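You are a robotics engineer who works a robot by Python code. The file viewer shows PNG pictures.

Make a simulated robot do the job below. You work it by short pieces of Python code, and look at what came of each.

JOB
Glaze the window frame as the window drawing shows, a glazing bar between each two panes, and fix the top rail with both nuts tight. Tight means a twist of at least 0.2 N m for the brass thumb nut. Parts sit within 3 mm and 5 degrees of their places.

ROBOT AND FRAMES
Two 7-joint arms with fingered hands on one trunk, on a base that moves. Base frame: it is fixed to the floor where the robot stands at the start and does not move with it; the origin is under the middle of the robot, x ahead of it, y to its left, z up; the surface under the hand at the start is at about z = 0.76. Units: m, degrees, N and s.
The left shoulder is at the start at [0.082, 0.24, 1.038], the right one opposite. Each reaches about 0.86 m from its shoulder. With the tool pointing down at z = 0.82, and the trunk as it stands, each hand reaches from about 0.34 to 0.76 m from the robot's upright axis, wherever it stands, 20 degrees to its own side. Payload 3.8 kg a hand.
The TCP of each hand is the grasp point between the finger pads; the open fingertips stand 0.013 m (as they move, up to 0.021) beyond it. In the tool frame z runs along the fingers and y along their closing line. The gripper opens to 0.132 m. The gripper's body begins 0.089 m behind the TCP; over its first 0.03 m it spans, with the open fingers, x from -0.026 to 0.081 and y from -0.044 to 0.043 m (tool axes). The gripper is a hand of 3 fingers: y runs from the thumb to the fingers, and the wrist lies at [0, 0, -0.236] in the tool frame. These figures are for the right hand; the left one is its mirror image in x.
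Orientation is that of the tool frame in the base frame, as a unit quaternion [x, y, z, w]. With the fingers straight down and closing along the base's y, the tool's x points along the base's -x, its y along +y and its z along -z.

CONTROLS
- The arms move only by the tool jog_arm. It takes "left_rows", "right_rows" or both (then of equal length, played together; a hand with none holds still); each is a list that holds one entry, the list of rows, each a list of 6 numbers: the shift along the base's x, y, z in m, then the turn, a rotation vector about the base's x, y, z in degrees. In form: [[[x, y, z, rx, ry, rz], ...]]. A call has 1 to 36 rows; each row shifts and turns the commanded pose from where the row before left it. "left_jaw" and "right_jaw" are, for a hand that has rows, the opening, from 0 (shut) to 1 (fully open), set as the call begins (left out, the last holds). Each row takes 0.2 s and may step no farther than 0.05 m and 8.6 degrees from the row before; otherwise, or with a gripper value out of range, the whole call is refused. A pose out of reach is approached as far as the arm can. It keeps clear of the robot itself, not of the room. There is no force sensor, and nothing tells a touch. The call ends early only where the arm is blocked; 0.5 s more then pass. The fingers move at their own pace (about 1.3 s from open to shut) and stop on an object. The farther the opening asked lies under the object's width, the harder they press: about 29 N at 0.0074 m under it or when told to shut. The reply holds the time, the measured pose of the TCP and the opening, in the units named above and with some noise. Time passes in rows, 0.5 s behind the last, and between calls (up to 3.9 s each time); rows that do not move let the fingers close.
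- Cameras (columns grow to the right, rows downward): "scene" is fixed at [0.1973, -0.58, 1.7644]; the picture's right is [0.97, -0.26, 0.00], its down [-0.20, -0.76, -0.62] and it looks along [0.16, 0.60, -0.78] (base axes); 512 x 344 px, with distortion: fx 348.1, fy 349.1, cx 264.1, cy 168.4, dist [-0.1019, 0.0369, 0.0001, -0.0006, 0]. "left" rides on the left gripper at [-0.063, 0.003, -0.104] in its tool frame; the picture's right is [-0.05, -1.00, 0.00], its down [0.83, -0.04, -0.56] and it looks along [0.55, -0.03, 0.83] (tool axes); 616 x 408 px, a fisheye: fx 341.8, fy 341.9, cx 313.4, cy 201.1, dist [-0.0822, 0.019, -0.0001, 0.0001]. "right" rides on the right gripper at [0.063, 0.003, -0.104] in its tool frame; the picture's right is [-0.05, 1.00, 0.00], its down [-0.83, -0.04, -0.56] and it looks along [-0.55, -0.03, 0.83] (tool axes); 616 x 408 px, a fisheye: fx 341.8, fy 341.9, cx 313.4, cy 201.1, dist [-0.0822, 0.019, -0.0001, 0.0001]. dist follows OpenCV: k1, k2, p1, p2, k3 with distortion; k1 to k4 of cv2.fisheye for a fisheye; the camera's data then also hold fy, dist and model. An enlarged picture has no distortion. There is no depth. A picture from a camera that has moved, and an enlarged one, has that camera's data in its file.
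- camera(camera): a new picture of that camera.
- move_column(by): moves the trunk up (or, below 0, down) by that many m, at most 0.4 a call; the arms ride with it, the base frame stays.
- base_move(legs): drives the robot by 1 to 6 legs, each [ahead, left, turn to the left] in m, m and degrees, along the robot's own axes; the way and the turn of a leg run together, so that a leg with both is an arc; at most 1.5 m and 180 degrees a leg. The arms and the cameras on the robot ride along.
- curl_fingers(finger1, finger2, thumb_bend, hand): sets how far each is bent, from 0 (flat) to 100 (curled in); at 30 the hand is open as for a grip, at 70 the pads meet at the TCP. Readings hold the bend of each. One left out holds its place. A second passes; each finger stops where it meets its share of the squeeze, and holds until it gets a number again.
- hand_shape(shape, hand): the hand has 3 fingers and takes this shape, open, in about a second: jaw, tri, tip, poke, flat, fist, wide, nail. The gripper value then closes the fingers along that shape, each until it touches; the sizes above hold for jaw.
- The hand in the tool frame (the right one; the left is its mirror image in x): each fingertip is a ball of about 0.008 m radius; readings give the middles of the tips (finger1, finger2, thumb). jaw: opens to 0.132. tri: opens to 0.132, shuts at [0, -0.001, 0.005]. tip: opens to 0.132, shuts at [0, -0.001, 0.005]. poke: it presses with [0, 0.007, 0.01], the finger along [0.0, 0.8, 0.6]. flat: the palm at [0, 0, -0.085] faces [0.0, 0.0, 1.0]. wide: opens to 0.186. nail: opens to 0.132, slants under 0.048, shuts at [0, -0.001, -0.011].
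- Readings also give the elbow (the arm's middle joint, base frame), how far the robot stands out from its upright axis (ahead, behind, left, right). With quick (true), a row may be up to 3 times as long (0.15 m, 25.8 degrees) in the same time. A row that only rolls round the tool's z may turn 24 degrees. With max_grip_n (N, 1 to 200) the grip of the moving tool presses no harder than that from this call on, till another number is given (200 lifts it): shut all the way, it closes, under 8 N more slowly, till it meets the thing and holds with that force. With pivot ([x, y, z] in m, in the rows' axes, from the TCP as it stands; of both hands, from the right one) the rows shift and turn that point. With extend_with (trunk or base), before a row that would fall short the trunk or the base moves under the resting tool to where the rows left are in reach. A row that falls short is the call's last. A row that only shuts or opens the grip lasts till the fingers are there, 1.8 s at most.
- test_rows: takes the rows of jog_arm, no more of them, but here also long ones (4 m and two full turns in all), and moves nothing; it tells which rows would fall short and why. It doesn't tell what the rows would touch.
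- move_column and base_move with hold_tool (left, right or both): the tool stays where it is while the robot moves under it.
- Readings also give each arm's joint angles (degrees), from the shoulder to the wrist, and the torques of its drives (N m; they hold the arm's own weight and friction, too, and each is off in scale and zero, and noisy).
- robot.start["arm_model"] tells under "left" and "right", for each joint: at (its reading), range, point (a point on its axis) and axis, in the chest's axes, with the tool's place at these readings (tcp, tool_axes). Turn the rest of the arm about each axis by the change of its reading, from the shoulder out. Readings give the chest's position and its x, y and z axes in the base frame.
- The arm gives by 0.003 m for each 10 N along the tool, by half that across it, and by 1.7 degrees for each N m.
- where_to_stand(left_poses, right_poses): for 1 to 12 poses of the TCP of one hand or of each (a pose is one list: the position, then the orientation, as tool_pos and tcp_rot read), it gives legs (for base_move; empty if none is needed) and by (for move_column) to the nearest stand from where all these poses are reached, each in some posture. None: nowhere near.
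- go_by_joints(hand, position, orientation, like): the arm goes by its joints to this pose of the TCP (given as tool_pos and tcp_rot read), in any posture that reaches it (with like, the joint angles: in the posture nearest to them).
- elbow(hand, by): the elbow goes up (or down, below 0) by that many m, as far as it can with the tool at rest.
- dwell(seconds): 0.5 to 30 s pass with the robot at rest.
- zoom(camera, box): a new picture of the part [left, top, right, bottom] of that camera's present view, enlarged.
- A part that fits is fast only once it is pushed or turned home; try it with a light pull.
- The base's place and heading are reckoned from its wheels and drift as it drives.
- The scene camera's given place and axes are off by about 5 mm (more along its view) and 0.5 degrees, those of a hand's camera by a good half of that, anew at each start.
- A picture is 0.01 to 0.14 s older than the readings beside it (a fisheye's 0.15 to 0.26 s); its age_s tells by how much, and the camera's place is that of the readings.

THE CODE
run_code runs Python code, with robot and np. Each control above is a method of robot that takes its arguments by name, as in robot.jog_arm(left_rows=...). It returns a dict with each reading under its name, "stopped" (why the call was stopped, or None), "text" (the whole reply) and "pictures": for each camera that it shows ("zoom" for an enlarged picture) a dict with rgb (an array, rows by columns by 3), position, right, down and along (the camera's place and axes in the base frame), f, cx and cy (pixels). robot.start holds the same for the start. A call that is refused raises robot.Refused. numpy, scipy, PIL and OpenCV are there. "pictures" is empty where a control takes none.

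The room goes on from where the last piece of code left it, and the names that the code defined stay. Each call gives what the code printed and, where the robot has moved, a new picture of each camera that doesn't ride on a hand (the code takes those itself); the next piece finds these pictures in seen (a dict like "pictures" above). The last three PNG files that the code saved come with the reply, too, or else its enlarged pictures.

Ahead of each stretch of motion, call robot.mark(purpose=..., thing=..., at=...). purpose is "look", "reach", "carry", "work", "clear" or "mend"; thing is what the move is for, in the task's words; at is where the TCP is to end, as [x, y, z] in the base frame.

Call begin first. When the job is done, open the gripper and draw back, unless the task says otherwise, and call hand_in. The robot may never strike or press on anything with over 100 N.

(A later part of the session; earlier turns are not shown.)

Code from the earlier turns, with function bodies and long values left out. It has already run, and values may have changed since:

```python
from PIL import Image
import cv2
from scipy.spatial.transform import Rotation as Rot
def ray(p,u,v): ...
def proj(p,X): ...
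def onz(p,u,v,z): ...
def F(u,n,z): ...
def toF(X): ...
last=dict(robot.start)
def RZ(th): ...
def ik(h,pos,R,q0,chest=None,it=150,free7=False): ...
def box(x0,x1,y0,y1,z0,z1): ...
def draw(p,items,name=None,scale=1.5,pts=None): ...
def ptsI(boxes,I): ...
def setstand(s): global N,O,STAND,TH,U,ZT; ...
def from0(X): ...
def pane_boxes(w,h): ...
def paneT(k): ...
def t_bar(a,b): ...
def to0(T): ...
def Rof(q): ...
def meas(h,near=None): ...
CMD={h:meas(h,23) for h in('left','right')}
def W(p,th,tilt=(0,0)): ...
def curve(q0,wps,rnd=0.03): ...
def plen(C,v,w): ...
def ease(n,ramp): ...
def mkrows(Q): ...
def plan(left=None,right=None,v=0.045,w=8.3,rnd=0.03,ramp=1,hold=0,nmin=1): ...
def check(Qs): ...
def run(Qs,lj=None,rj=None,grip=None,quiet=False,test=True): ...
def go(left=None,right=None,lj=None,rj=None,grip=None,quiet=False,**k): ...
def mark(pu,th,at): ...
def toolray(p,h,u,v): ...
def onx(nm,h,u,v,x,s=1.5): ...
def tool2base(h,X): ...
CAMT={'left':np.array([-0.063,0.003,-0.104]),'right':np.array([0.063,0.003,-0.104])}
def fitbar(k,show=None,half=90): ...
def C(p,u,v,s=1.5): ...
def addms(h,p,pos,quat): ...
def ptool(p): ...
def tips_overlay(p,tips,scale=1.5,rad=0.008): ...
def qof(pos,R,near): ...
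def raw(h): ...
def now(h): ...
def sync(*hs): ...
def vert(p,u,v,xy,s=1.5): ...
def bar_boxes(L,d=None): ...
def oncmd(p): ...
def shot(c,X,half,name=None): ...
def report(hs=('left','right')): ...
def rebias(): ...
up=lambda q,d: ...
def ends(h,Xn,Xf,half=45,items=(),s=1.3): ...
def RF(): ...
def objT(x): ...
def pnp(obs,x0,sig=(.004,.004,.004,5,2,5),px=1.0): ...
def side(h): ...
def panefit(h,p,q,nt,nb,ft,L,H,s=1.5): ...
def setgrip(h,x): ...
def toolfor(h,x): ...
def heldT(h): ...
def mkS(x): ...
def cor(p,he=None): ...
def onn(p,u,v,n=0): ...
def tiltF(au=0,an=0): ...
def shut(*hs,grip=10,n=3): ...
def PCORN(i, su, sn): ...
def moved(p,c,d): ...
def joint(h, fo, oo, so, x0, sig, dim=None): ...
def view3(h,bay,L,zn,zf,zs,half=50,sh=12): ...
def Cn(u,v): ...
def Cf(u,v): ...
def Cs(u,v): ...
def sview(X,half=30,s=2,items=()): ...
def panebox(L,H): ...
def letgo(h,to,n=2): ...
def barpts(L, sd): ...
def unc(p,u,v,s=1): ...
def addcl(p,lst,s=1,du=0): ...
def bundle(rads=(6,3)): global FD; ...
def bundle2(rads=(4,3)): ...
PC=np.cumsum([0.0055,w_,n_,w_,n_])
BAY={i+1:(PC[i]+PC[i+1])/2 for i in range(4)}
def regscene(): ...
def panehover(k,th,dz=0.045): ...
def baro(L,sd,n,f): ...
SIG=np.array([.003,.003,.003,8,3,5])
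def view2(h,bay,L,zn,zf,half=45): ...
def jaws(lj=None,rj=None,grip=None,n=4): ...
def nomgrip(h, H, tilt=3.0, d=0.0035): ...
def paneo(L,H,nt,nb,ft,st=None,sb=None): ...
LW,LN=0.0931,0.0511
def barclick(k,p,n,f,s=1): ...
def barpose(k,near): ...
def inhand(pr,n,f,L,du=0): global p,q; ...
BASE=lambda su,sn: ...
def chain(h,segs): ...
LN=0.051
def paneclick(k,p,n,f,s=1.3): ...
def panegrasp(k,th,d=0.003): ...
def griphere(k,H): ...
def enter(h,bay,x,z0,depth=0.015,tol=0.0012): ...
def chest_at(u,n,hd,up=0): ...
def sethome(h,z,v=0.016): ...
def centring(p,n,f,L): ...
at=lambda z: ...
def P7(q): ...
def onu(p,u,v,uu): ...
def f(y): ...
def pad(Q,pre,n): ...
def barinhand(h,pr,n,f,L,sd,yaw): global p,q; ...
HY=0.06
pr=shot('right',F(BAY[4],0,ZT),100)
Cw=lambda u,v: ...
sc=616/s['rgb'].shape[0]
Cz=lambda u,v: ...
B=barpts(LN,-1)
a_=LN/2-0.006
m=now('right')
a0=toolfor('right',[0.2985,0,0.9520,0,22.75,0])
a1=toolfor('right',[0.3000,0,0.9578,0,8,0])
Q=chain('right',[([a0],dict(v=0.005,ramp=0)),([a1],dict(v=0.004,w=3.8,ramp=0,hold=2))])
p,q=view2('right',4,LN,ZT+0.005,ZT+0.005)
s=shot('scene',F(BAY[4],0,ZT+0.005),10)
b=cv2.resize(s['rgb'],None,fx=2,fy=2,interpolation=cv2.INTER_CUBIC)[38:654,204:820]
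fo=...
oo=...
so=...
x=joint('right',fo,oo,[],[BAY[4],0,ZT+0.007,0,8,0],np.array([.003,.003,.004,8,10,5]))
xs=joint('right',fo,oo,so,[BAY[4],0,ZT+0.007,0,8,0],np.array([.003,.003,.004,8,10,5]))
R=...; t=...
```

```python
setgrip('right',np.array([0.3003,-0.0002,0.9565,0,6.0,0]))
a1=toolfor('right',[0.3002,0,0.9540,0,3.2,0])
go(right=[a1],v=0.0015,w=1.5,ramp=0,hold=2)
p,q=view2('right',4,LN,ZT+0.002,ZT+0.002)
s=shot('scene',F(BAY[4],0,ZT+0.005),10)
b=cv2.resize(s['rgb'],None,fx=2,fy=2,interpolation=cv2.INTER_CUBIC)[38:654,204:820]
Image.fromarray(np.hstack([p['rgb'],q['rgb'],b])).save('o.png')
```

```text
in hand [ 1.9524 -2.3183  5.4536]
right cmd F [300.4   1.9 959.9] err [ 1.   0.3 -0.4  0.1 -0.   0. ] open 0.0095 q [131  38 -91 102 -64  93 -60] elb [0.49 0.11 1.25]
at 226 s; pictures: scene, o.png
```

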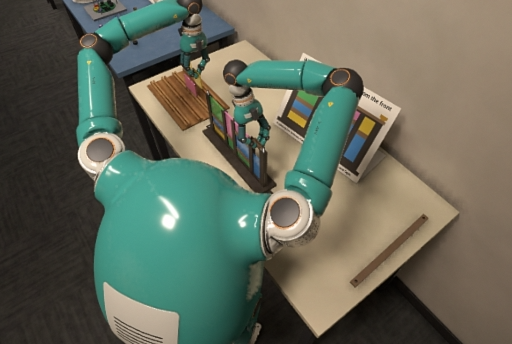

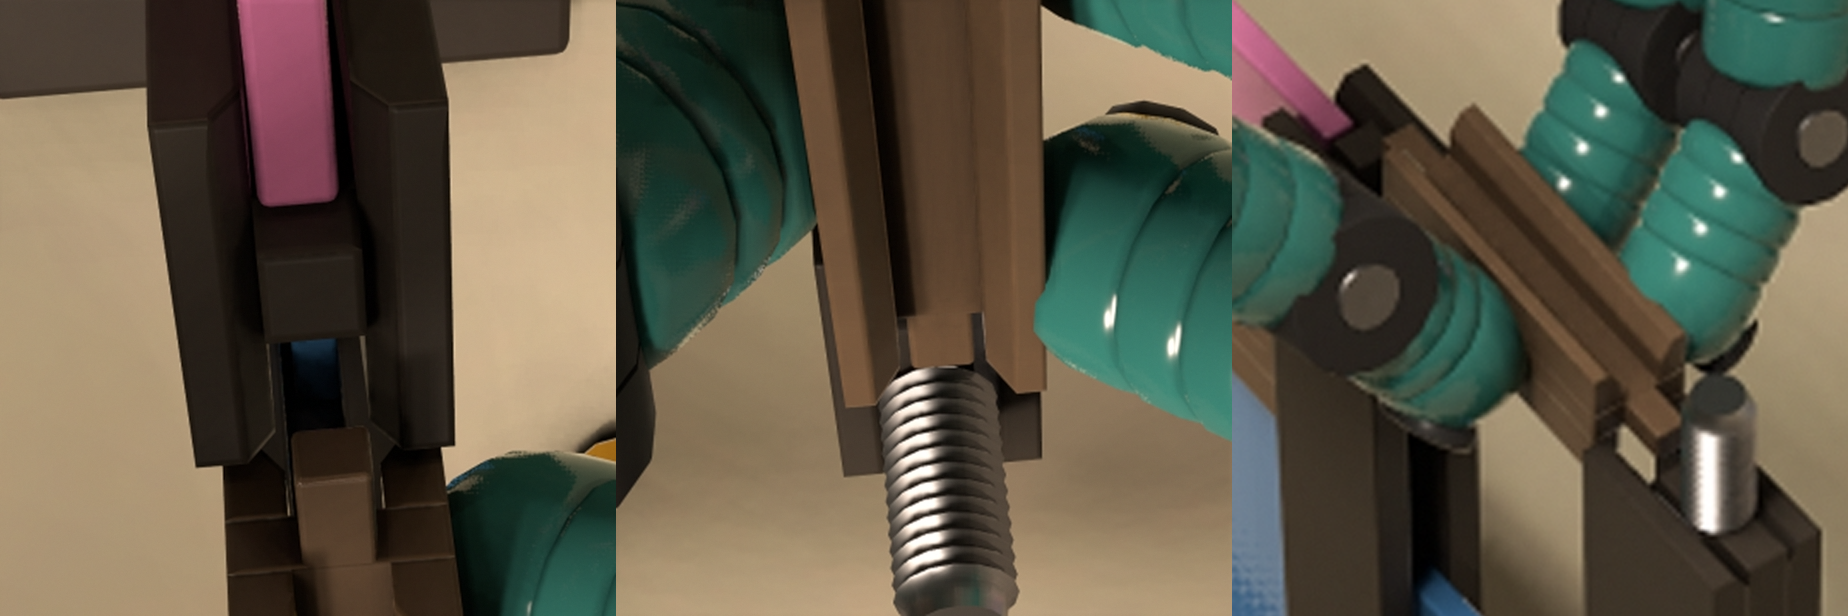

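```python
a1=toolfor('right',[0.2998,-0.0003,0.9490,0,1.0,0]);a2=toolfor('right',[0.2996,-0.0003,0.938,0,0.6,0])
mark('carry','glazing bar',F(BAY[4],0,0.903))
run(chain('right',[([a1],dict(v=0.003,w=1.5,ramp=0)),([a2],dict(v=0.004,ramp=0,hold=1))]))
p,q=view2('right',4,LN,ZT-0.012,ZT-0.012,55)
s=shot('scene',F(BAY[4]-0.04,0,ZT+0.015),30)
b=cv2.resize(s['rgb'],None,fx=2,fy=2,interpolation=cv2.INTER_CUBIC)[38:654,204:820]
Image.fromarray(np.hstack([p['rgb'],q['rgb'],b])).save('o.png')
pl=shot('left',F(BAY[4]-0.08,0,ZT+0.02),60);Image.fromarray(pl['rgb']).save('o2.png')
```

```text
right cmd F [299.6   1.6 943.9] err [ 1.   0.6 -0.9 -0.   0.4  0.2] open 0.0095 q [130  36 -92 100 -65  93 -60] elb [0.48 0.11 1.24]
at 227 s; pictures: scene, o.png, o2.png
```

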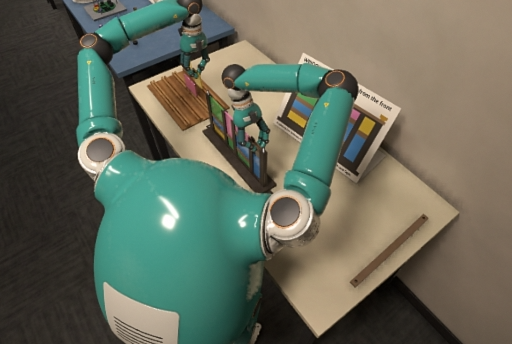

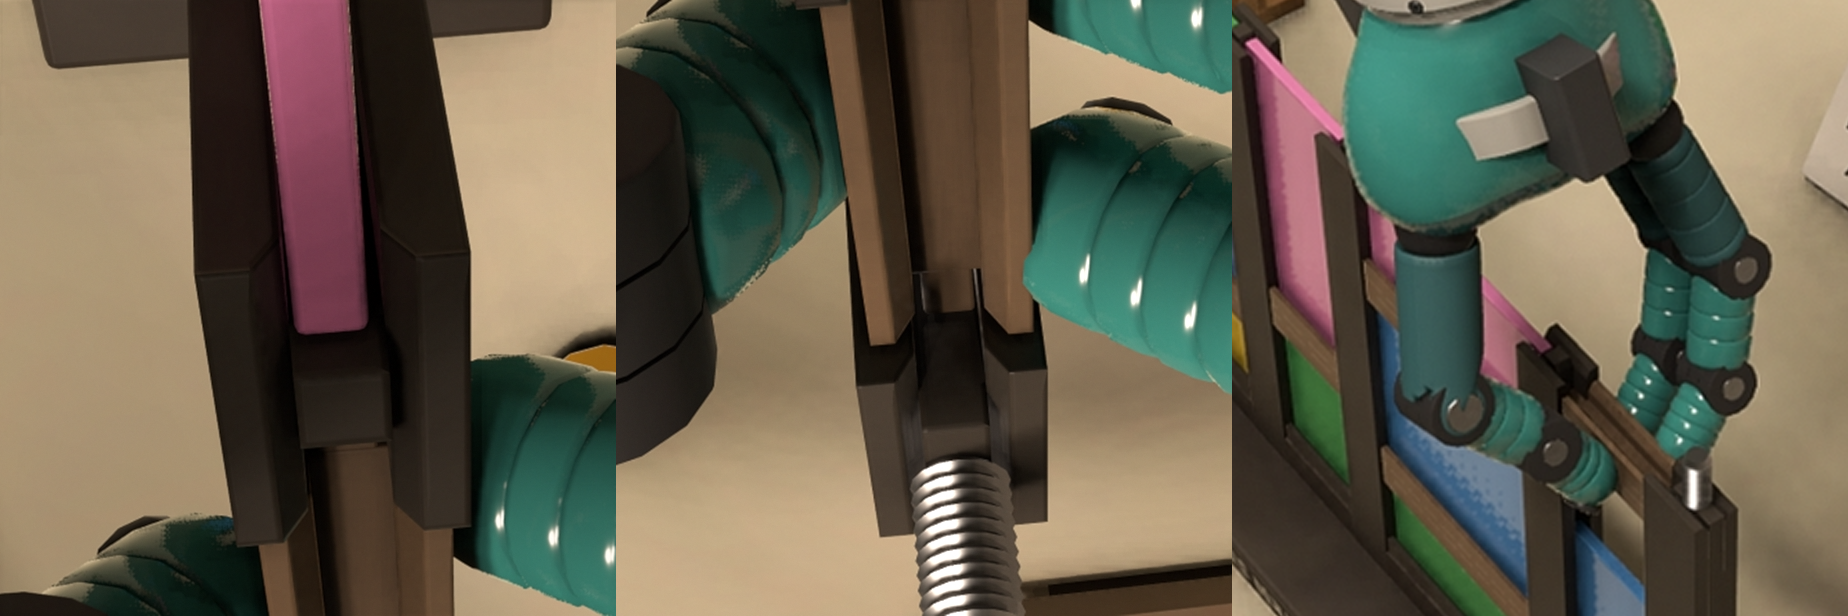

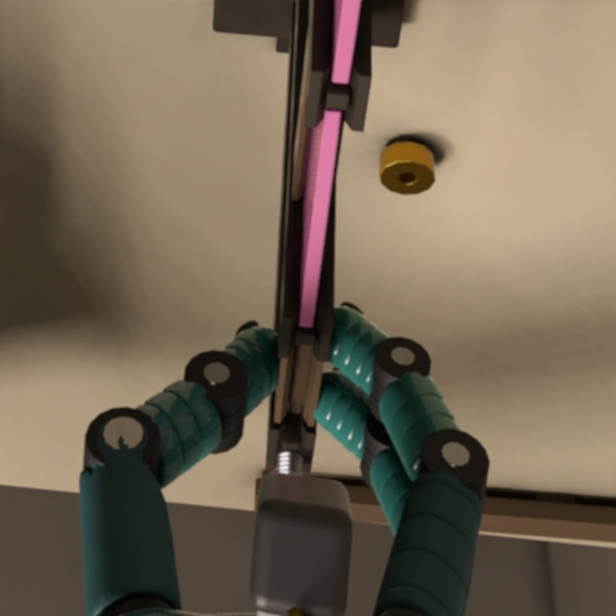

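```python
for uu in(0.18,0.195,0.21): print(uu,toF(onu(*C(pl,300,476,1),uu))-[0,0,CMD['right'][2]])
print(toF(CMD['right'][:3]+Rof(CMD['right']).apply(CAMT['right']))-[0,0,CMD['right'][2]])
print('check: pane top end',toF(onu(*C(pl,307,327,1),BAY[3]+LW/2)),'stud top?',toF(onu(*C(pl,336,112,1),BAY[3]-LW/2)))
```

```text
0.18 [ 0.18   -0.0033  0.0813]
0.195 [ 0.195  -0.0025  0.0743]
0.21 [ 0.21   -0.0017  0.0673]
[ 0.2051 -0.0021  0.0765]
check: pane top end [0.265  0.0019 0.9472] stud top? [0.1719 0.0019 0.9481]
at 227 s; pictures: none, as the robot has not moved
```

```python
sethome('right',0.8872,v=0.011)
s=sview(F(BAY[4],0,0.90),22,2)
```

```text
right cmd F [299.6   1.6 893.1] err [ 1.2 -0.6 -0.3 -0.   0.3  0.2] open 0.0095 q [126  34 -96 100 -69  88 -59] elb [0.47 0.11 1.21]
at 229 s; pictures: scene, o.png
```

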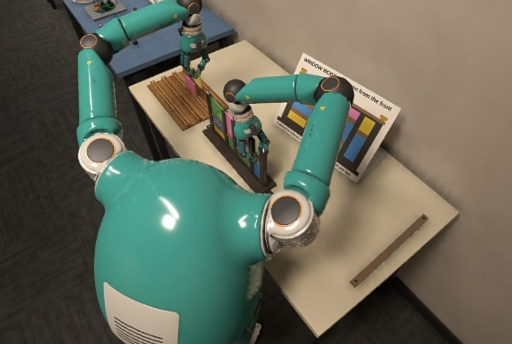

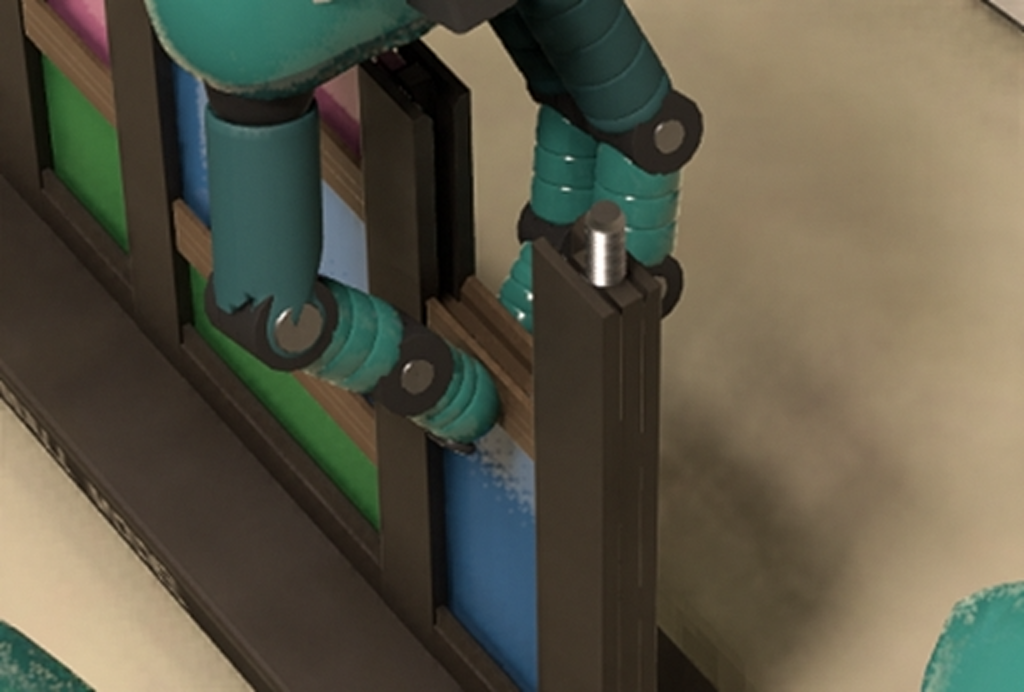

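```python
sa=shot('scene',F(0.775,0.35,0.77),12);sb=shot('scene',F(0.765,0.02,0.77),12)
ims=[cv2.resize(x['rgb'],None,fx=1.5,fy=1.5,interpolation=cv2.INTER_CUBIC) for x in(sa,sb)]
Image.fromarray(np.hstack(ims)).save('o.png');print(ims[0].shape)
ch=(np.array(last['chest position']),np.array(last['chest axes']).T)
NUT={1:np.array([0.238,-0.128,0.776]),2:np.array([0.4466,0.055,0.776])}
for h in('left','right'):
    for nm,X in(('nut1',F(0.238,-0.128,0.772)),('nut2',F(0.4466,0.055,0.772)),('studL',F(0,0,0.975)),('studR',F(0.335,0,0.975)),('mid',F(0.1675,0,0.965))):
        q,e,m,el=ik(h,X,RZ(0 if h=='left' else -150),last[h+'_joint angles'],ch,100,True);print(h,nm,np.round(q),round(e,4),round(m),np.round(toF(el),2))
```

```text
(519, 768, 3)
left nut1 [ 102.   51.  -94.  133. -107.   73.  -39.] 0.0 11 [-0.02 -0.24  1.1 ]
left nut2 [114.   4. -91.  79. -90.  73. -47.] 0.0 27 [ 0.2  -0.09  1.09]
left studL [ 121.   67.  -88.   88.  -73.   88. -100.] 0.0 27 [-0.04 -0.3   1.22]
left studR [131.  35. -82. 105. -70.  83. -49.] 0.0 32 [ 0.08 -0.16  1.24]
left mid [124.  56. -85. 105. -73.  84. -71.] 0.0 31 [-0.01 -0.24  1.22]
right nut1 [ 121.   18. -102.  106.  -90.   61.   48.] 0.0 38 [0.41 0.07 1.15]
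right nut2 [ 108.   69. -106.  132. -104.   62.   24.] 0.0 12 [0.68 0.17 1.16]
right studL [133. -14. -95.   2. -59.  96. -20.] 0.0413 0 [ 0.34 -0.06  1.18]
right studR [134.  57. -90. 122. -68.  77.  25.] 0.0 22 [0.6  0.13 1.27]
right mid [135.  29. -94.  83. -64.  78.  13.] 0.0 35 [0.45 0.08 1.25]
at 229 s; pictures: o.png
```

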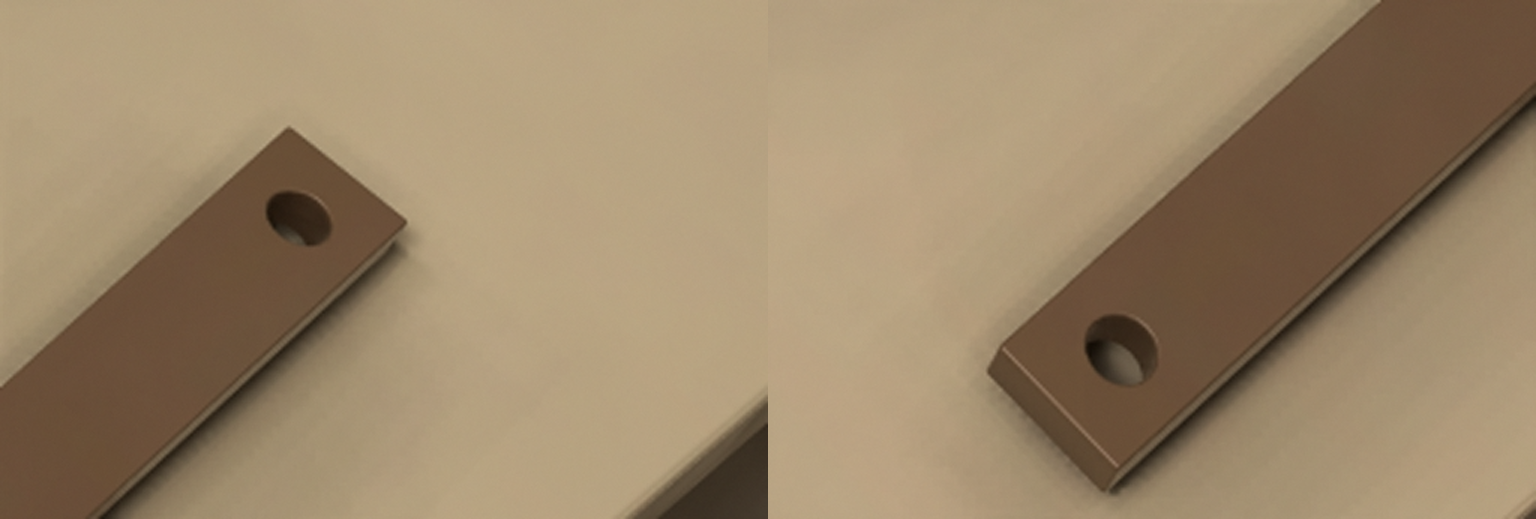

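```python
for zz in(0.768,):
    ha=onz(*C(sa,299,218,1.5),zz);hb=onz(*C(sb,354,350,1.5),zz)
    cs=[onz(*C(p_,*uv,1.5),zz) for p_,uv in((sa,(289,127)),(sa,(407,222)),(sb,(235,346)),(sb,(351,467)))]
    print(toF(ha),toF(hb),np.linalg.norm(ha-hb),'w',np.linalg.norm(cs[0]-cs[1]),np.linalg.norm(cs[2]-cs[3]),'L',np.linalg.norm(cs[0]-cs[2]),np.linalg.norm(cs[1]-cs[3]))
    for top,uv in((cs[2],(219,371)),(cs[3],(340,492))):
        o,d=ray(*C(sb,*uv,1.5));t=((top-o)[:2]@d[:2])/(d[:2]@d[:2]);print('thick',zz-(o+t*d)[2])
    print('hole d',np.linalg.norm(onz(*C(sb,317,344,1.5),zz)-onz(*C(sb,391,356,1.5),zz)))
RAIL=np.r_[(ha+hb)/2,np.degrees(np.arctan2(*(ha-hb)[[1,0]]))];print(RAIL,toF(RAIL[:3]))
c=CMD['right'].copy();thR=RAIL[3]-180
hr=W([*RAIL[:2],0.825],thR)
Qr=plan(right=[up(c,0.095),W(F(0.50,0.06,0.99),-105),W(F(0.74,0.17,0.90),thR+5),hr],rnd=[0.025,0.1,0.05],hold=2)['right']
hl=toolfor('left',[BAY[4],0,ZT+0.006,0,0,0])
Ql=plan(left=[np.r_[F(BAY[4]-0.01,0,1.04),hl[3:]],hl],rnd=0.02,v=0.04,hold=2)['left']
n=max(len(Qr),len(Ql)+8);Q={'right':pad(Qr,0,n),'left':pad(Ql,8,n)}
for a,b in zip(Q['right'],Q['left']): print(np.round(toF(a[:3]),3),np.round(a[3:]),np.round(toF(b[:3]),3))
print(check(Q))
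```

```text
[0.7578 0.3524 0.768 ] [0.7715 0.0154 0.768 ] 0.3373374895885803 w 0.02186149009302053 0.0215999944235036 L 0.3626908631670462 0.36266650515996246
thick 0.010197557202551444
thick 0.009212388184627995
hole d 0.010215978551357825
[ 0.7152 -0.2226  0.768  24.4524] [0.7646 0.1839 0.768 ]
[0.3   0.002 0.893] [-68. -17. -11.] [-0.02  -0.021  1.043]
[0.3   0.002 0.915] [-68. -17. -11.] [-0.02  -0.021  1.043]
[0.3   0.002 0.959] [-68. -17. -11.] [-0.02  -0.021  1.043]
[0.322 0.008 0.988] [-72. -15. -10.] [-0.02  -0.021  1.043]
[0.36  0.019 0.989] [-79. -12.  -8.] [-0.02  -0.021  1.043]
[0.399 0.03  0.989] [-86.  -8.  -6.] [-0.02  -0.021  1.043]
[0.437 0.042 0.988] [-93.  -5.  -4.] [-0.02  -0.021  1.043]
[0.478 0.056 0.985] [-101.   -3.   -2.] [-0.02  -0.021  1.043]
[0.518 0.071 0.978] [-109.   -1.   -1.] [-0.02  -0.021  1.043]
[0.558 0.087 0.967] [-116.   -0.   -0.] [-0.002 -0.02   1.043]
[0.596 0.104 0.954] [-123.    0.    0.] [ 0.035 -0.017  1.043]
[0.634 0.121 0.94 ] [-130.    0.    0.] [ 0.072 -0.015  1.042]
[0.672 0.139 0.926] [-138.    0.    0.] [ 0.109 -0.012  1.042]
[0.709 0.156 0.911] [-145.    0.    0.] [ 0.146 -0.01   1.041]
[0.741 0.171 0.885] [-151.    0.    0.] [ 0.183 -0.007  1.041]
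[0.758 0.18  0.846] [-154.    0.    0.] [ 0.22  -0.005  1.041]
[0.765 0.184 0.825] [-156.    0.    0.] [ 0.257 -0.002  1.04 ]
[0.765 0.184 0.825] [-156.    0.    0.] [ 0.292 -0.     1.032]
[0.765 0.184 0.825] [-156.    0.    0.] [ 0.3   -0.001  1.015]
[0.765 0.184 0.825] [-156.    0.    0.] [ 0.3   -0.001  1.015]
[0.765 0.184 0.825] [-156.    0.    0.] [ 0.3   -0.001  1.015]
every row is in reach
at 229 s; pictures: scene
```

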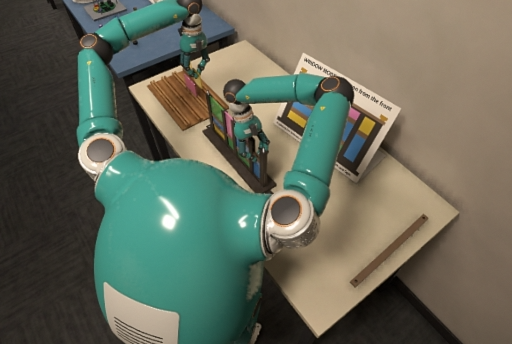

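```python
mark('clear','glazing bar',up(c,0.095))
jaws(rj=0.036,n=2)
mark('carry','narrow yellow pane',hl)
run(Q)
p,q,s=view3('left',4,LN,ZT+0.025,ZT+0.045,ZT+0.03,60,14)
b=oncmd(raw('right'));Rr=Rot.from_euler('z',RAIL[3],degrees=True).as_matrix()
RB=[box(-.18,.18,-.011,.011,-.01,0)]
draw(b,[(RB,(Rr,RAIL[:3]),(255,0,0))],'o2',2)
```

```text
open 0.0 0.0355
right cmd F [764.6 183.9 825. ] err [ 0.3 -0.7 -2.1  0.   0.1  0.2] open 0.0355 q [ 116  129 -121  120  -88   64  -47] elb [ 0.93 -0.03  1.19]
left cmd F [ 299.5   -1.3 1014.8] err [-0.1  0.   0.5 -0.2  0.2  0.4] open 0.0 q [132  39 -80 100 -64  89  56] elb [ 0.07 -0.18  1.25]
at 235 s; pictures: scene, o.png, o2.png
```

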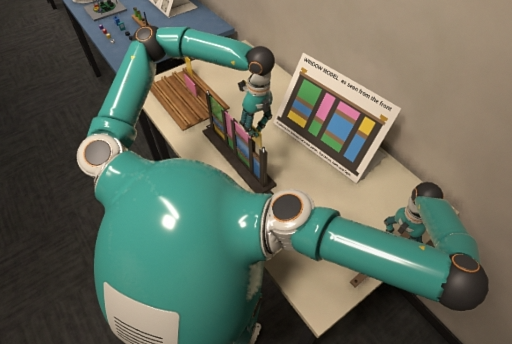

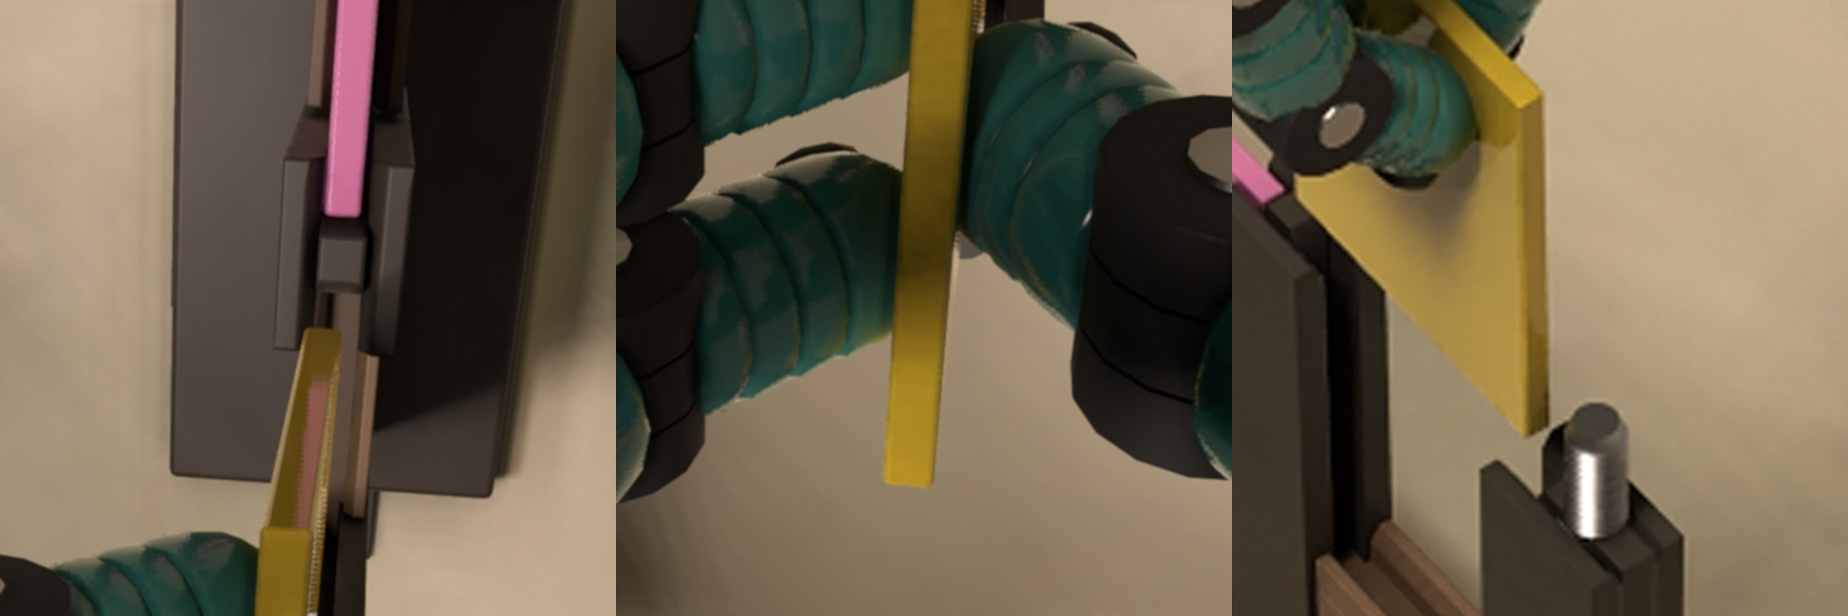

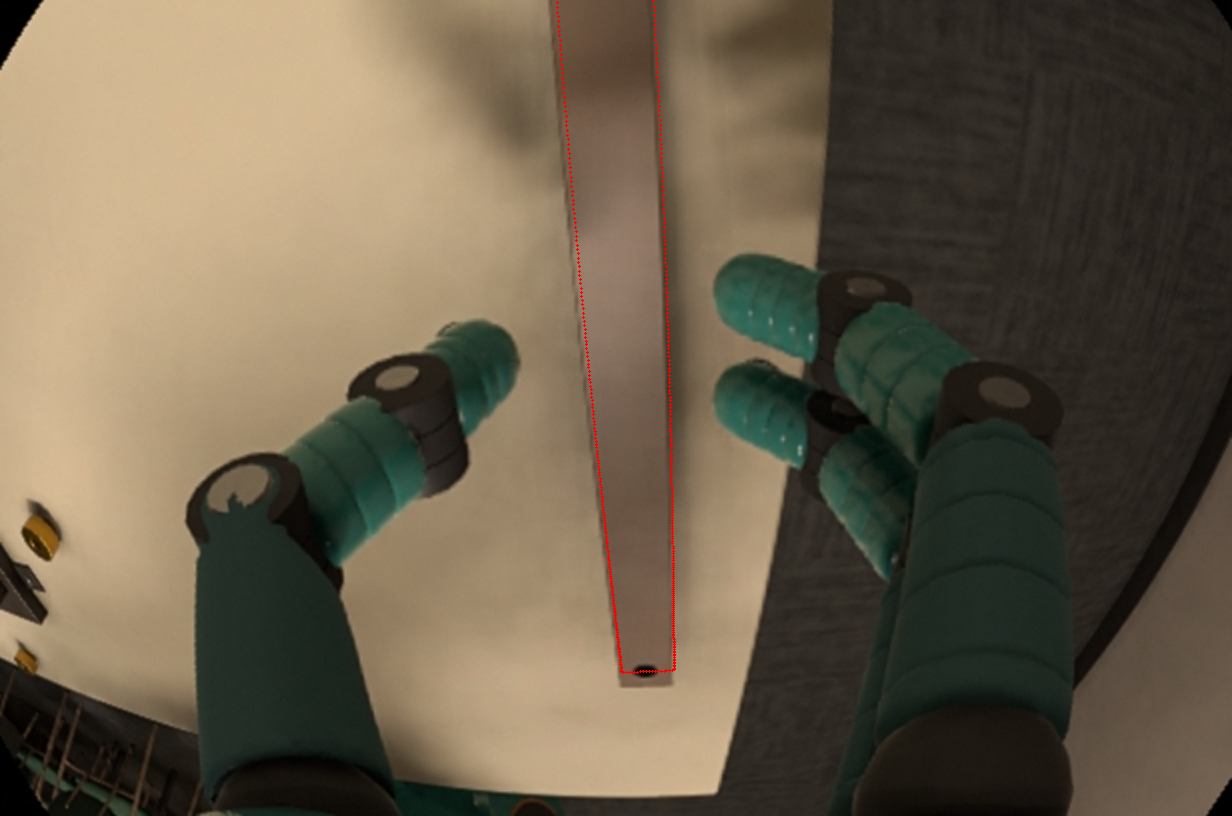

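```python
fo=[(PCORN(4,-1,-1),Cn(284,160)),(PCORN(4,-1,1),Cn(414,165)),(PCORN(4,1,-1),Cn(274,349)),(PCORN(4,1,1),Cn(395,354)),(BASE(1,-1),Cn(170,474)),(BASE(1,1),Cn(492,497))]
oo,so=paneo(LN,HY,(285,530),(322,329),(908,486),(1531,101),(1536,428))
for X,uv in((PCORN(5,-1,-1),(1480,470)),(PCORN(5,1,1),(1684,537)),(PCORN(4,1,-1),(1296,282))):
    pp,u_,v_=Cs(*uv);print(proj(pp,F(*X))-[u_,v_])
so=[(X,(pp,u_-0.5,v_+1.2)) for X,(pp,u_,v_) in so]
x=joint('left',fo,oo,so,[BAY[4],0,ZT+0.006,0,0,0],SIG,0.001)
```

```text
[-0.9231  0.7197]
[-0.6624  0.8031]
[-0.9888 -0.7161]
part [299.99  -1.97 960.87   0.68   0.23  -0.87] +- [0.11 0.1  0.22 0.12 0.11 0.12] dH -0.77 
hand off [ 0.23 -2.08  2.33 -0.32 -0.03 -0.32] res [-0.1 -2.   0.2  0.5  0.4 -0.3  1.1  2.3 -0.2  1.4 -0.8 -0.5  0.3  0.2 -0.5 -0.4 -0.8 -0.4  0.7 -0.6  0.9  0.1]
at 235 s; pictures: none, as the robot has not moved
```

```python
setgrip('left',x)
a=toolfor('left',[BAY[4],-0.0003,ZT+0.0025,0,0,0])
mark('carry','narrow yellow pane',a)
go(left=[a],v=0.005,ramp=0,hold=2)
p,q,s=view3('left',4,LN,ZT+0.022,ZT+0.045,ZT+0.026,60,14)
ra=shot('right',F(0.7715,0.03,0.768),40);rb=shot('right',F(0.763,0.215,0.768),60)
Image.fromarray(np.hstack([ra['rgb'],rb['rgb']])).save('o2.png')
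```

```text
in hand [ 0.488  -2.8124 53.8465]
left cmd F [ 298.8    1.  1007.1] err [ 1.2 -0.1 -0.7 -0.1  0.1 -0.2] open 0.0 q [132  39 -81 100 -64  89  56] elb [ 0.07 -0.17  1.25]
at 235 s; pictures: scene, o.png, o2.png
```

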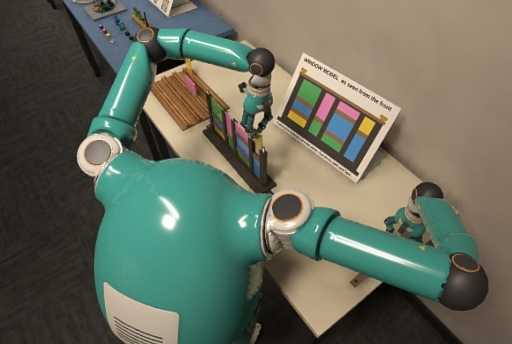

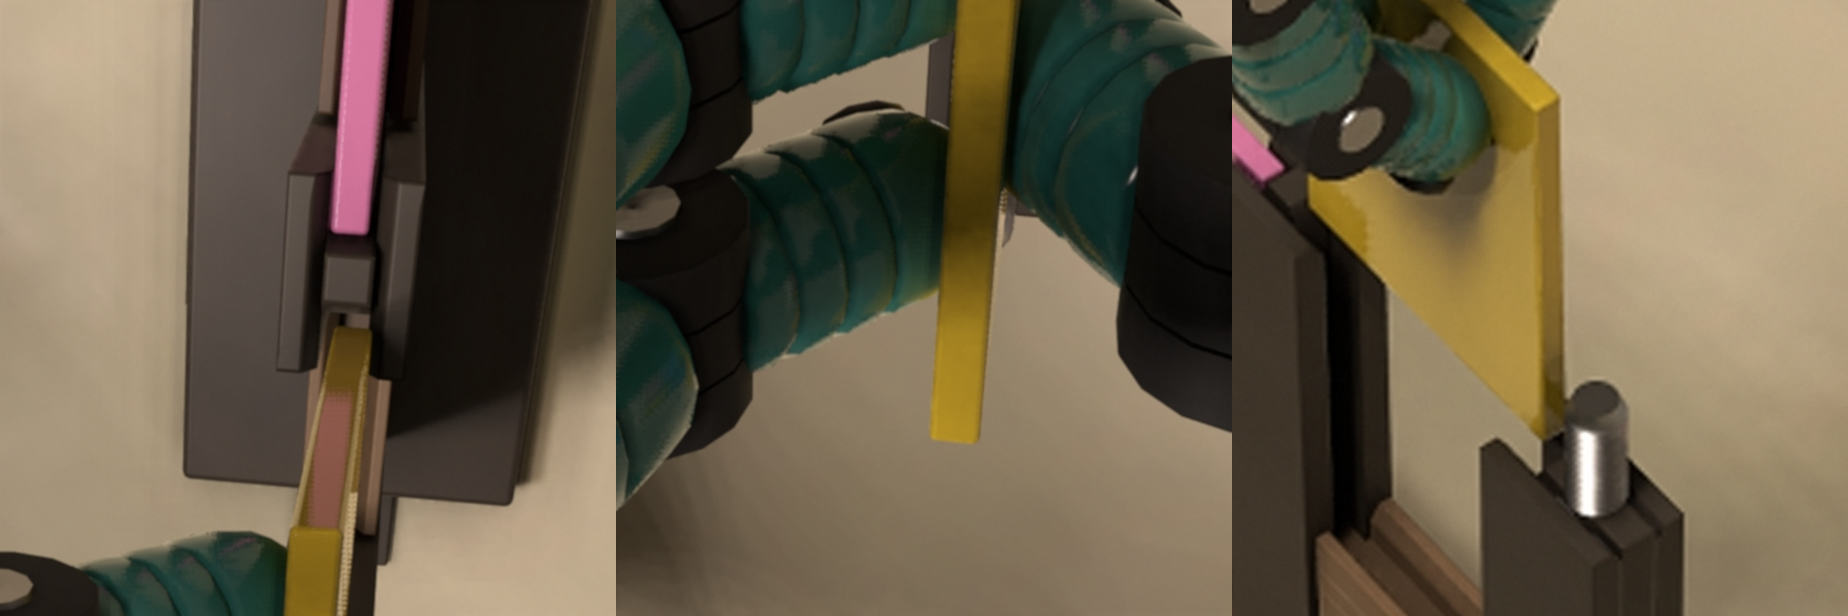

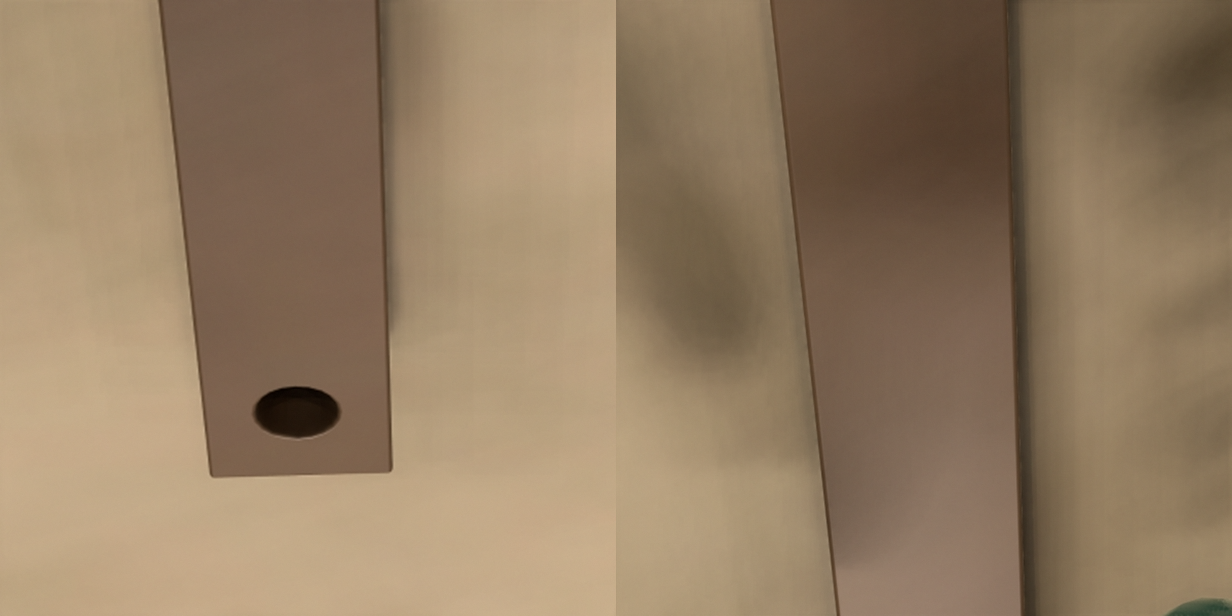

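```python
fo=[(PCORN(4,-1,-1),Cn(289,174)),(PCORN(4,-1,1),Cn(425,183)),(PCORN(4,1,-1),Cn(276,370)),(PCORN(4,1,1),Cn(404,379)),(BASE(1,-1),Cn(183,477)),(BASE(1,1),Cn(513,504))]
oo,so=paneo(LN,HY,(314,530),(352,329),(955,442),(1547,103),(1553,434))
for X,uv in((PCORN(5,-1,-1),(1480,448)),(PCORN(5,1,1),(1684,514))):
    pp,u_,v_=Cs(*uv);print(proj(pp,F(*X))-[u_,v_])
so=[(X,(pp,u_-0.8,v_+0.8)) for X,(pp,u_,v_) in so]
x=joint('left',fo,oo,so,[BAY[4],0,ZT+0.003,0,0,0],SIG,0.001)
for zz in(0.768,0.772,0.776):
    g_=lambda p_,u,v:np.round(toF(onz(*C(p_,u,v,1),zz))*1e3,1)
    print(zz,'end',g_(ra,210,477),g_(ra,393,471),'hole',g_(ra,297,412),g_(ra,253,413),g_(ra,341,411),'near',g_(rb,770-616,0),g_(rb,1007-616,0),g_(rb,836-616,615),g_(rb,1025-616,615))
```

```text
[-0.9231  0.7197]
[-0.6624  1.3031]
part [299.39   0.7  952.94   0.48  -0.46   0.01] +- [0.11 0.1  0.21 0.12 0.11 0.12] dH -0.41 
hand off [-0.38 -1.52  2.51 -0.27 -0.02 -0.42] res [-0.3 -0.9 -0.2  0.4  2.   0.2  0.5  1.3  0.4  0.2 -1.3  0.2  0.7 -0.2 -1.  -0.9 -1.3  0.1  1.1  0.   1.6 -0.3]
0.768 end [760.6 -10.1 768. ] [783.5  -9.  768. ] hole [771.5   3.5 768. ] [766.1   3.3 768. ] [776.8   3.6 768. ] near [749.5 246.6 768. ] [772.6 246.3 768. ] [752.1 183.6 768. ] [775.3 183.3 768. ]
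0.772 end [760.7  -3.7 772. ] [783.1  -2.6 772. ] hole [771.4   9.5 772. ] [766.1   9.4 772. ] [776.6   9.7 772. ] near [750.  246.6 772. ] [772.5 246.3 772. ] [752.5 185.1 772. ] [775.1 184.8 772. ]
0.776 end [760.9   2.7 776. ] [782.7   3.8 776. ] hole [771.3  15.6 776. ] [766.2  15.4 776. ] [776.4  15.8 776. ] near [750.4 246.6 776. ] [772.3 246.3 776. ] [752.9 186.7 776. ] [774.9 186.4 776. ]
at 235 s; pictures: none, as the robot has not moved
```

```python
mark('carry','narrow yellow pane',F(BAY[4],0,0.943))
x[1]=0.0006
enter('left',4,x,ZT+0.002,0.018)
p,q,s=view3('left',4,LN,ZT+0.008,ZT+0.028,ZT+0.012,60,14)
l_=raw('left');print([proj(l_,F(0.765,n_,0.77)) for n_ in(0,0.1,0.2,0.3,0.36)])
Image.fromarray(cv2.resize(l_['rgb'],None,fx=2,fy=2,interpolation=cv2.INTER_CUBIC)).save('o2.png')
```

```text
in hand [ 0.3867 -3.731  54.0331]
left cmd F [298.9   0.4 988.9] err [ 1.   1.  -0.5 -0.1  0.2 -0.1] open 0.0 q [130  38 -82 101 -66  87  57] elb [ 0.07 -0.17  1.24]
[array([304.306 , 347.5809]), array([359.7164, 351.5987]), array([412.2033, 352.5064]), array([459.3731, 350.8431]), array([484.6418, 348.9455])]
at 237 s; pictures: scene, o.png, o2.png
```

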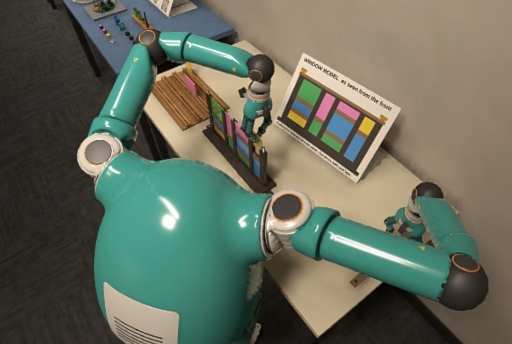

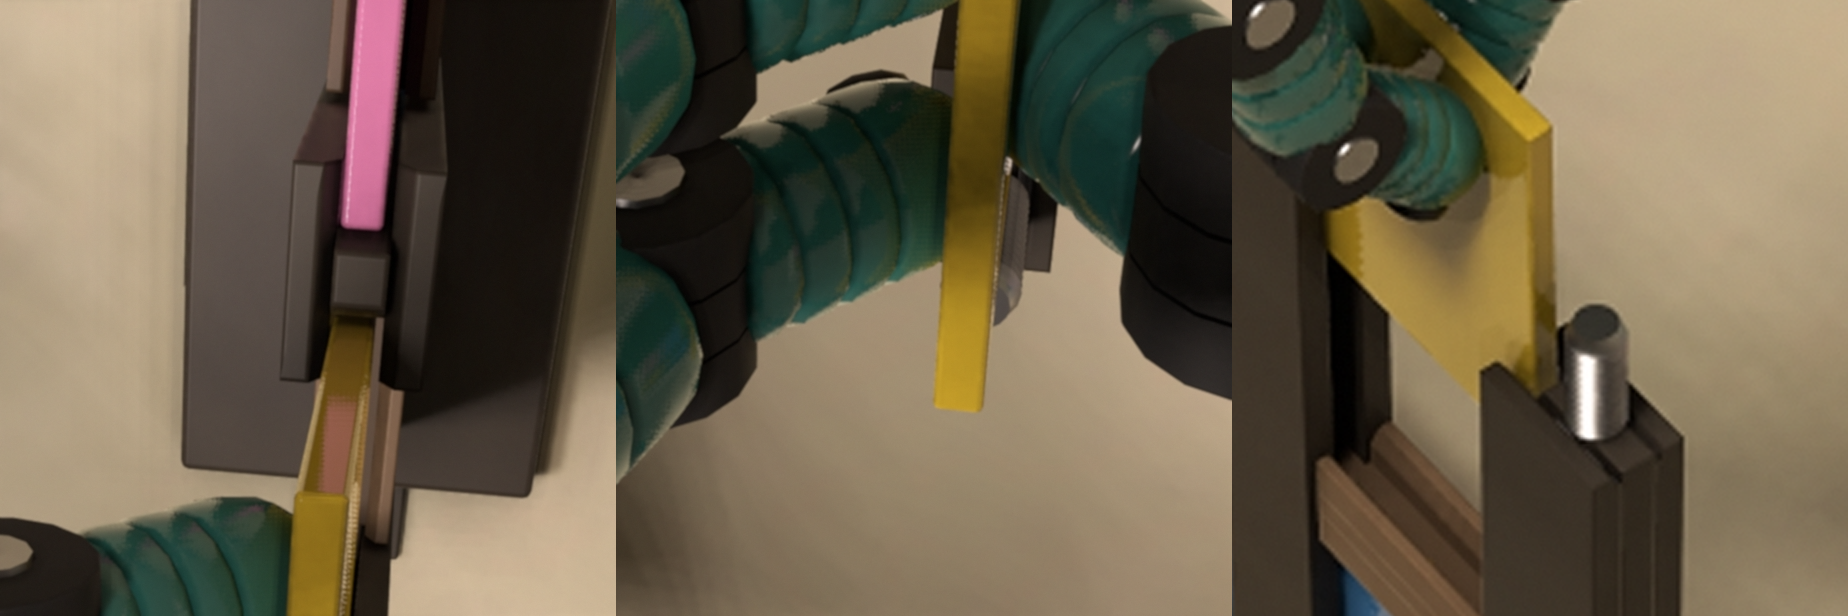

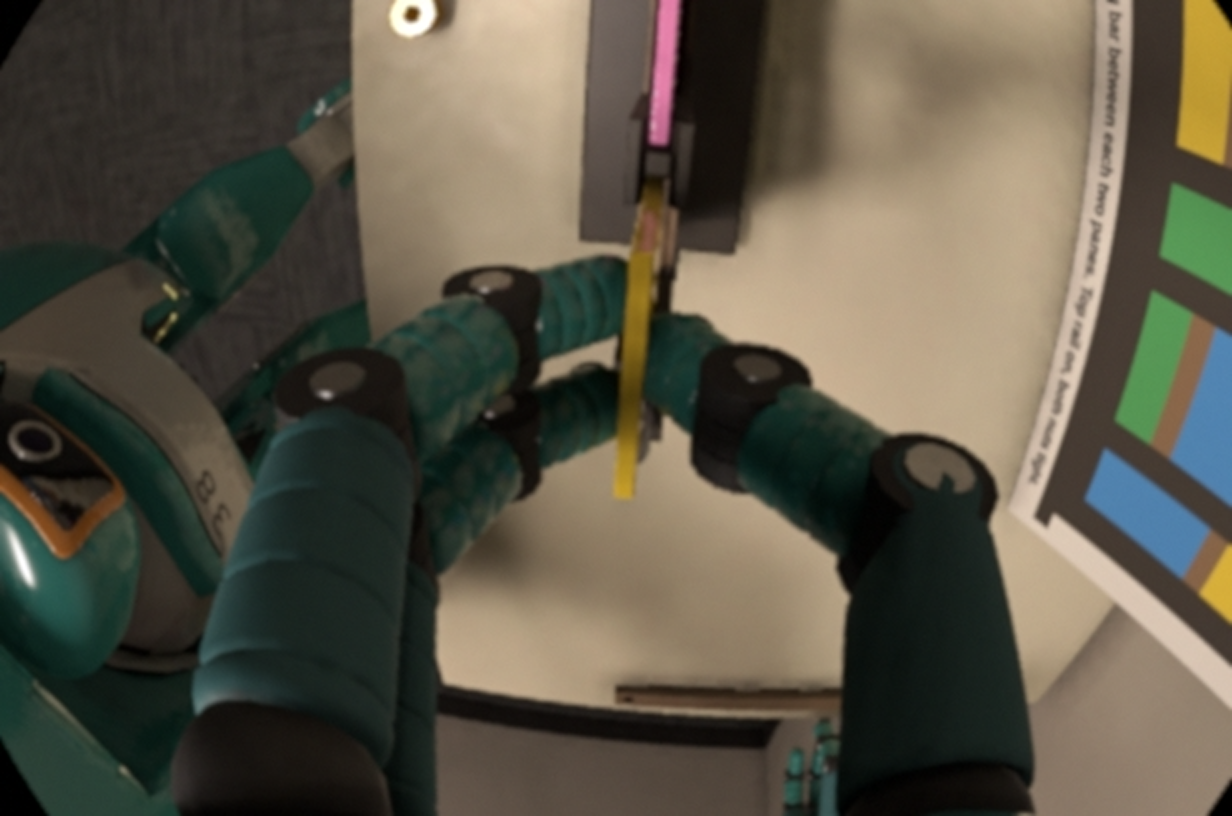

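```python
sethome('left',0.8888,v=0.014)
s=sview(F(BAY[4]-0.03,0,0.925),24,2)
z1=shot('left',F(0.76,0.04,0.768),36);z2=shot('left',F(0.76,0.14,0.768),36)
Image.fromarray(np.hstack([z1['rgb'],z2['rgb']])[::-1,::-1]).save('o2.png')
```

```text
left cmd F [298.9   0.4 943. ] err [ 1.3  0.2  1.9 -0.1  0.1 -0.2] open 0.0 q [126  37 -84 103 -71  83  58] elb [ 0.06 -0.16  1.22]
at 239 s; pictures: scene, o.png, o2.png
```

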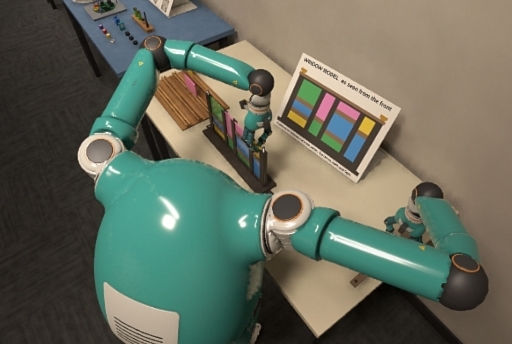

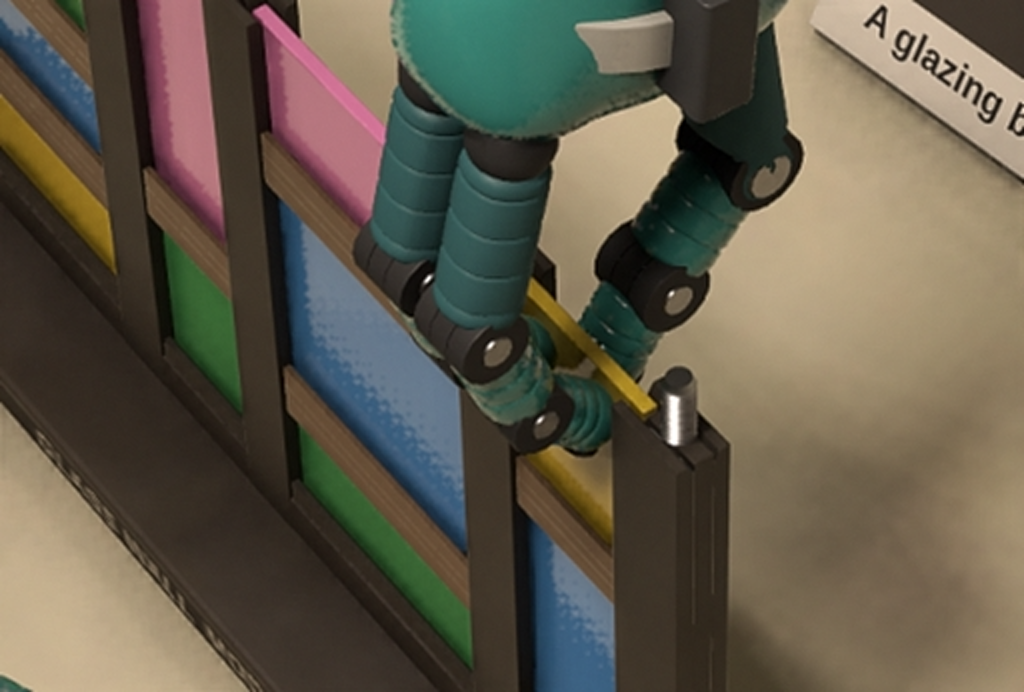

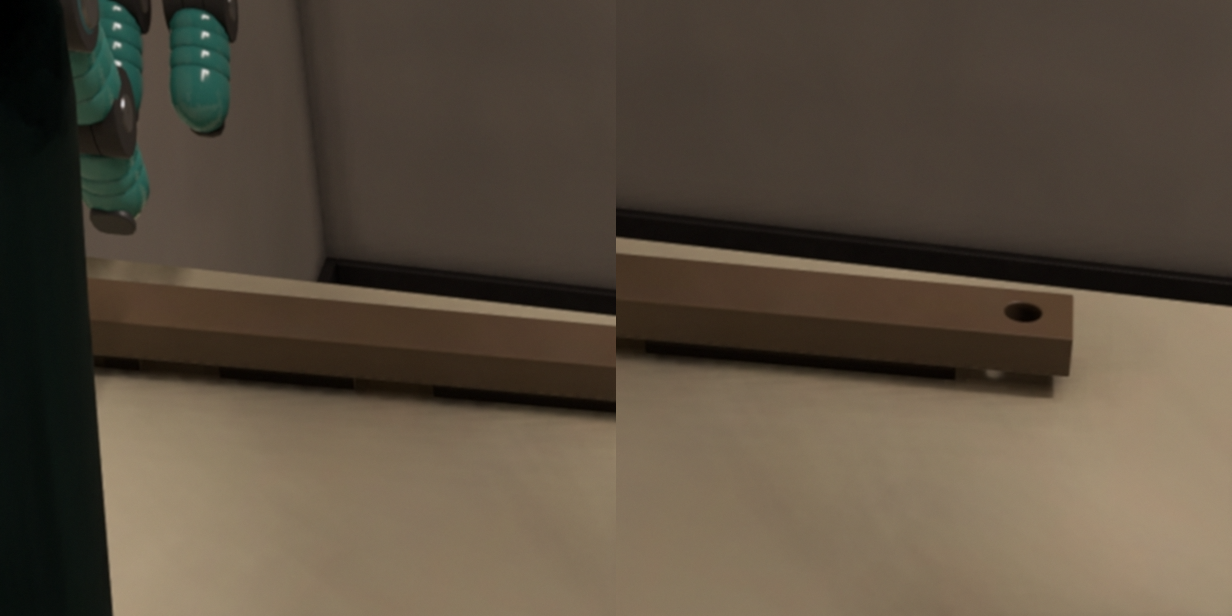

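```python
c1=lambda X,Y:C(z1,1231-X,615-Y,1);c2=lambda X,Y:C(z2,615-X,615-Y,1)
hole=toF(onu(*c1(1023,312),0.7715));print('hole',hole)
ur=lambda n_:0.7715-(n_-0.012)*0.04
def onr(c_,off):
    X=toF(onu(*c_,0.76));X=toF(onu(*c_,ur(X[1])+off));return np.round((X-[0,hole[1],hole[2]])*1e3,1)
print('top corner',onr(c1(1072,339),-0.011),'bottom',onr(c1(1069,375),-0.011))
for off in(-0.005,-0.007): print(off,[onr(c_,off)[1:] for c_ in(c1(956,380),c1(645,353),c2(433,397),c2(354,388),c2(219,378),c2(140,370))])
print('bays from the left stud',[(round((PC[i]+.01)*1e3,1),round((PC[i+1]-.01)*1e3,1)) for i in range(4)])
```

```text
hole [0.7715 0.0151 0.7658]
top corner [760.9 -13.1   0.2] bottom [760.9 -13.3  -9.1]
-0.005 [array([ 15.9, -16.3]), array([ 96.5, -16.4]), array([ 96.6, -16.4]), array([119. , -15.7]), array([157.2, -16.2]), array([179.4, -15.9])]
-0.007 [array([ 15.8, -15.2]), array([ 96.1, -15.2]), array([ 96.2, -15.2]), array([118.5, -14.6]), array([156.6, -15.1]), array([178.6, -14.8])]
bays from the left stud [(np.float64(15.5), np.float64(97.5)), (np.float64(117.5), np.float64(157.5)), (np.float64(177.5), np.float64(259.5)), (np.float64(279.5), np.float64(319.5))]
at 239 s; pictures: none, as the robot has not moved
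```

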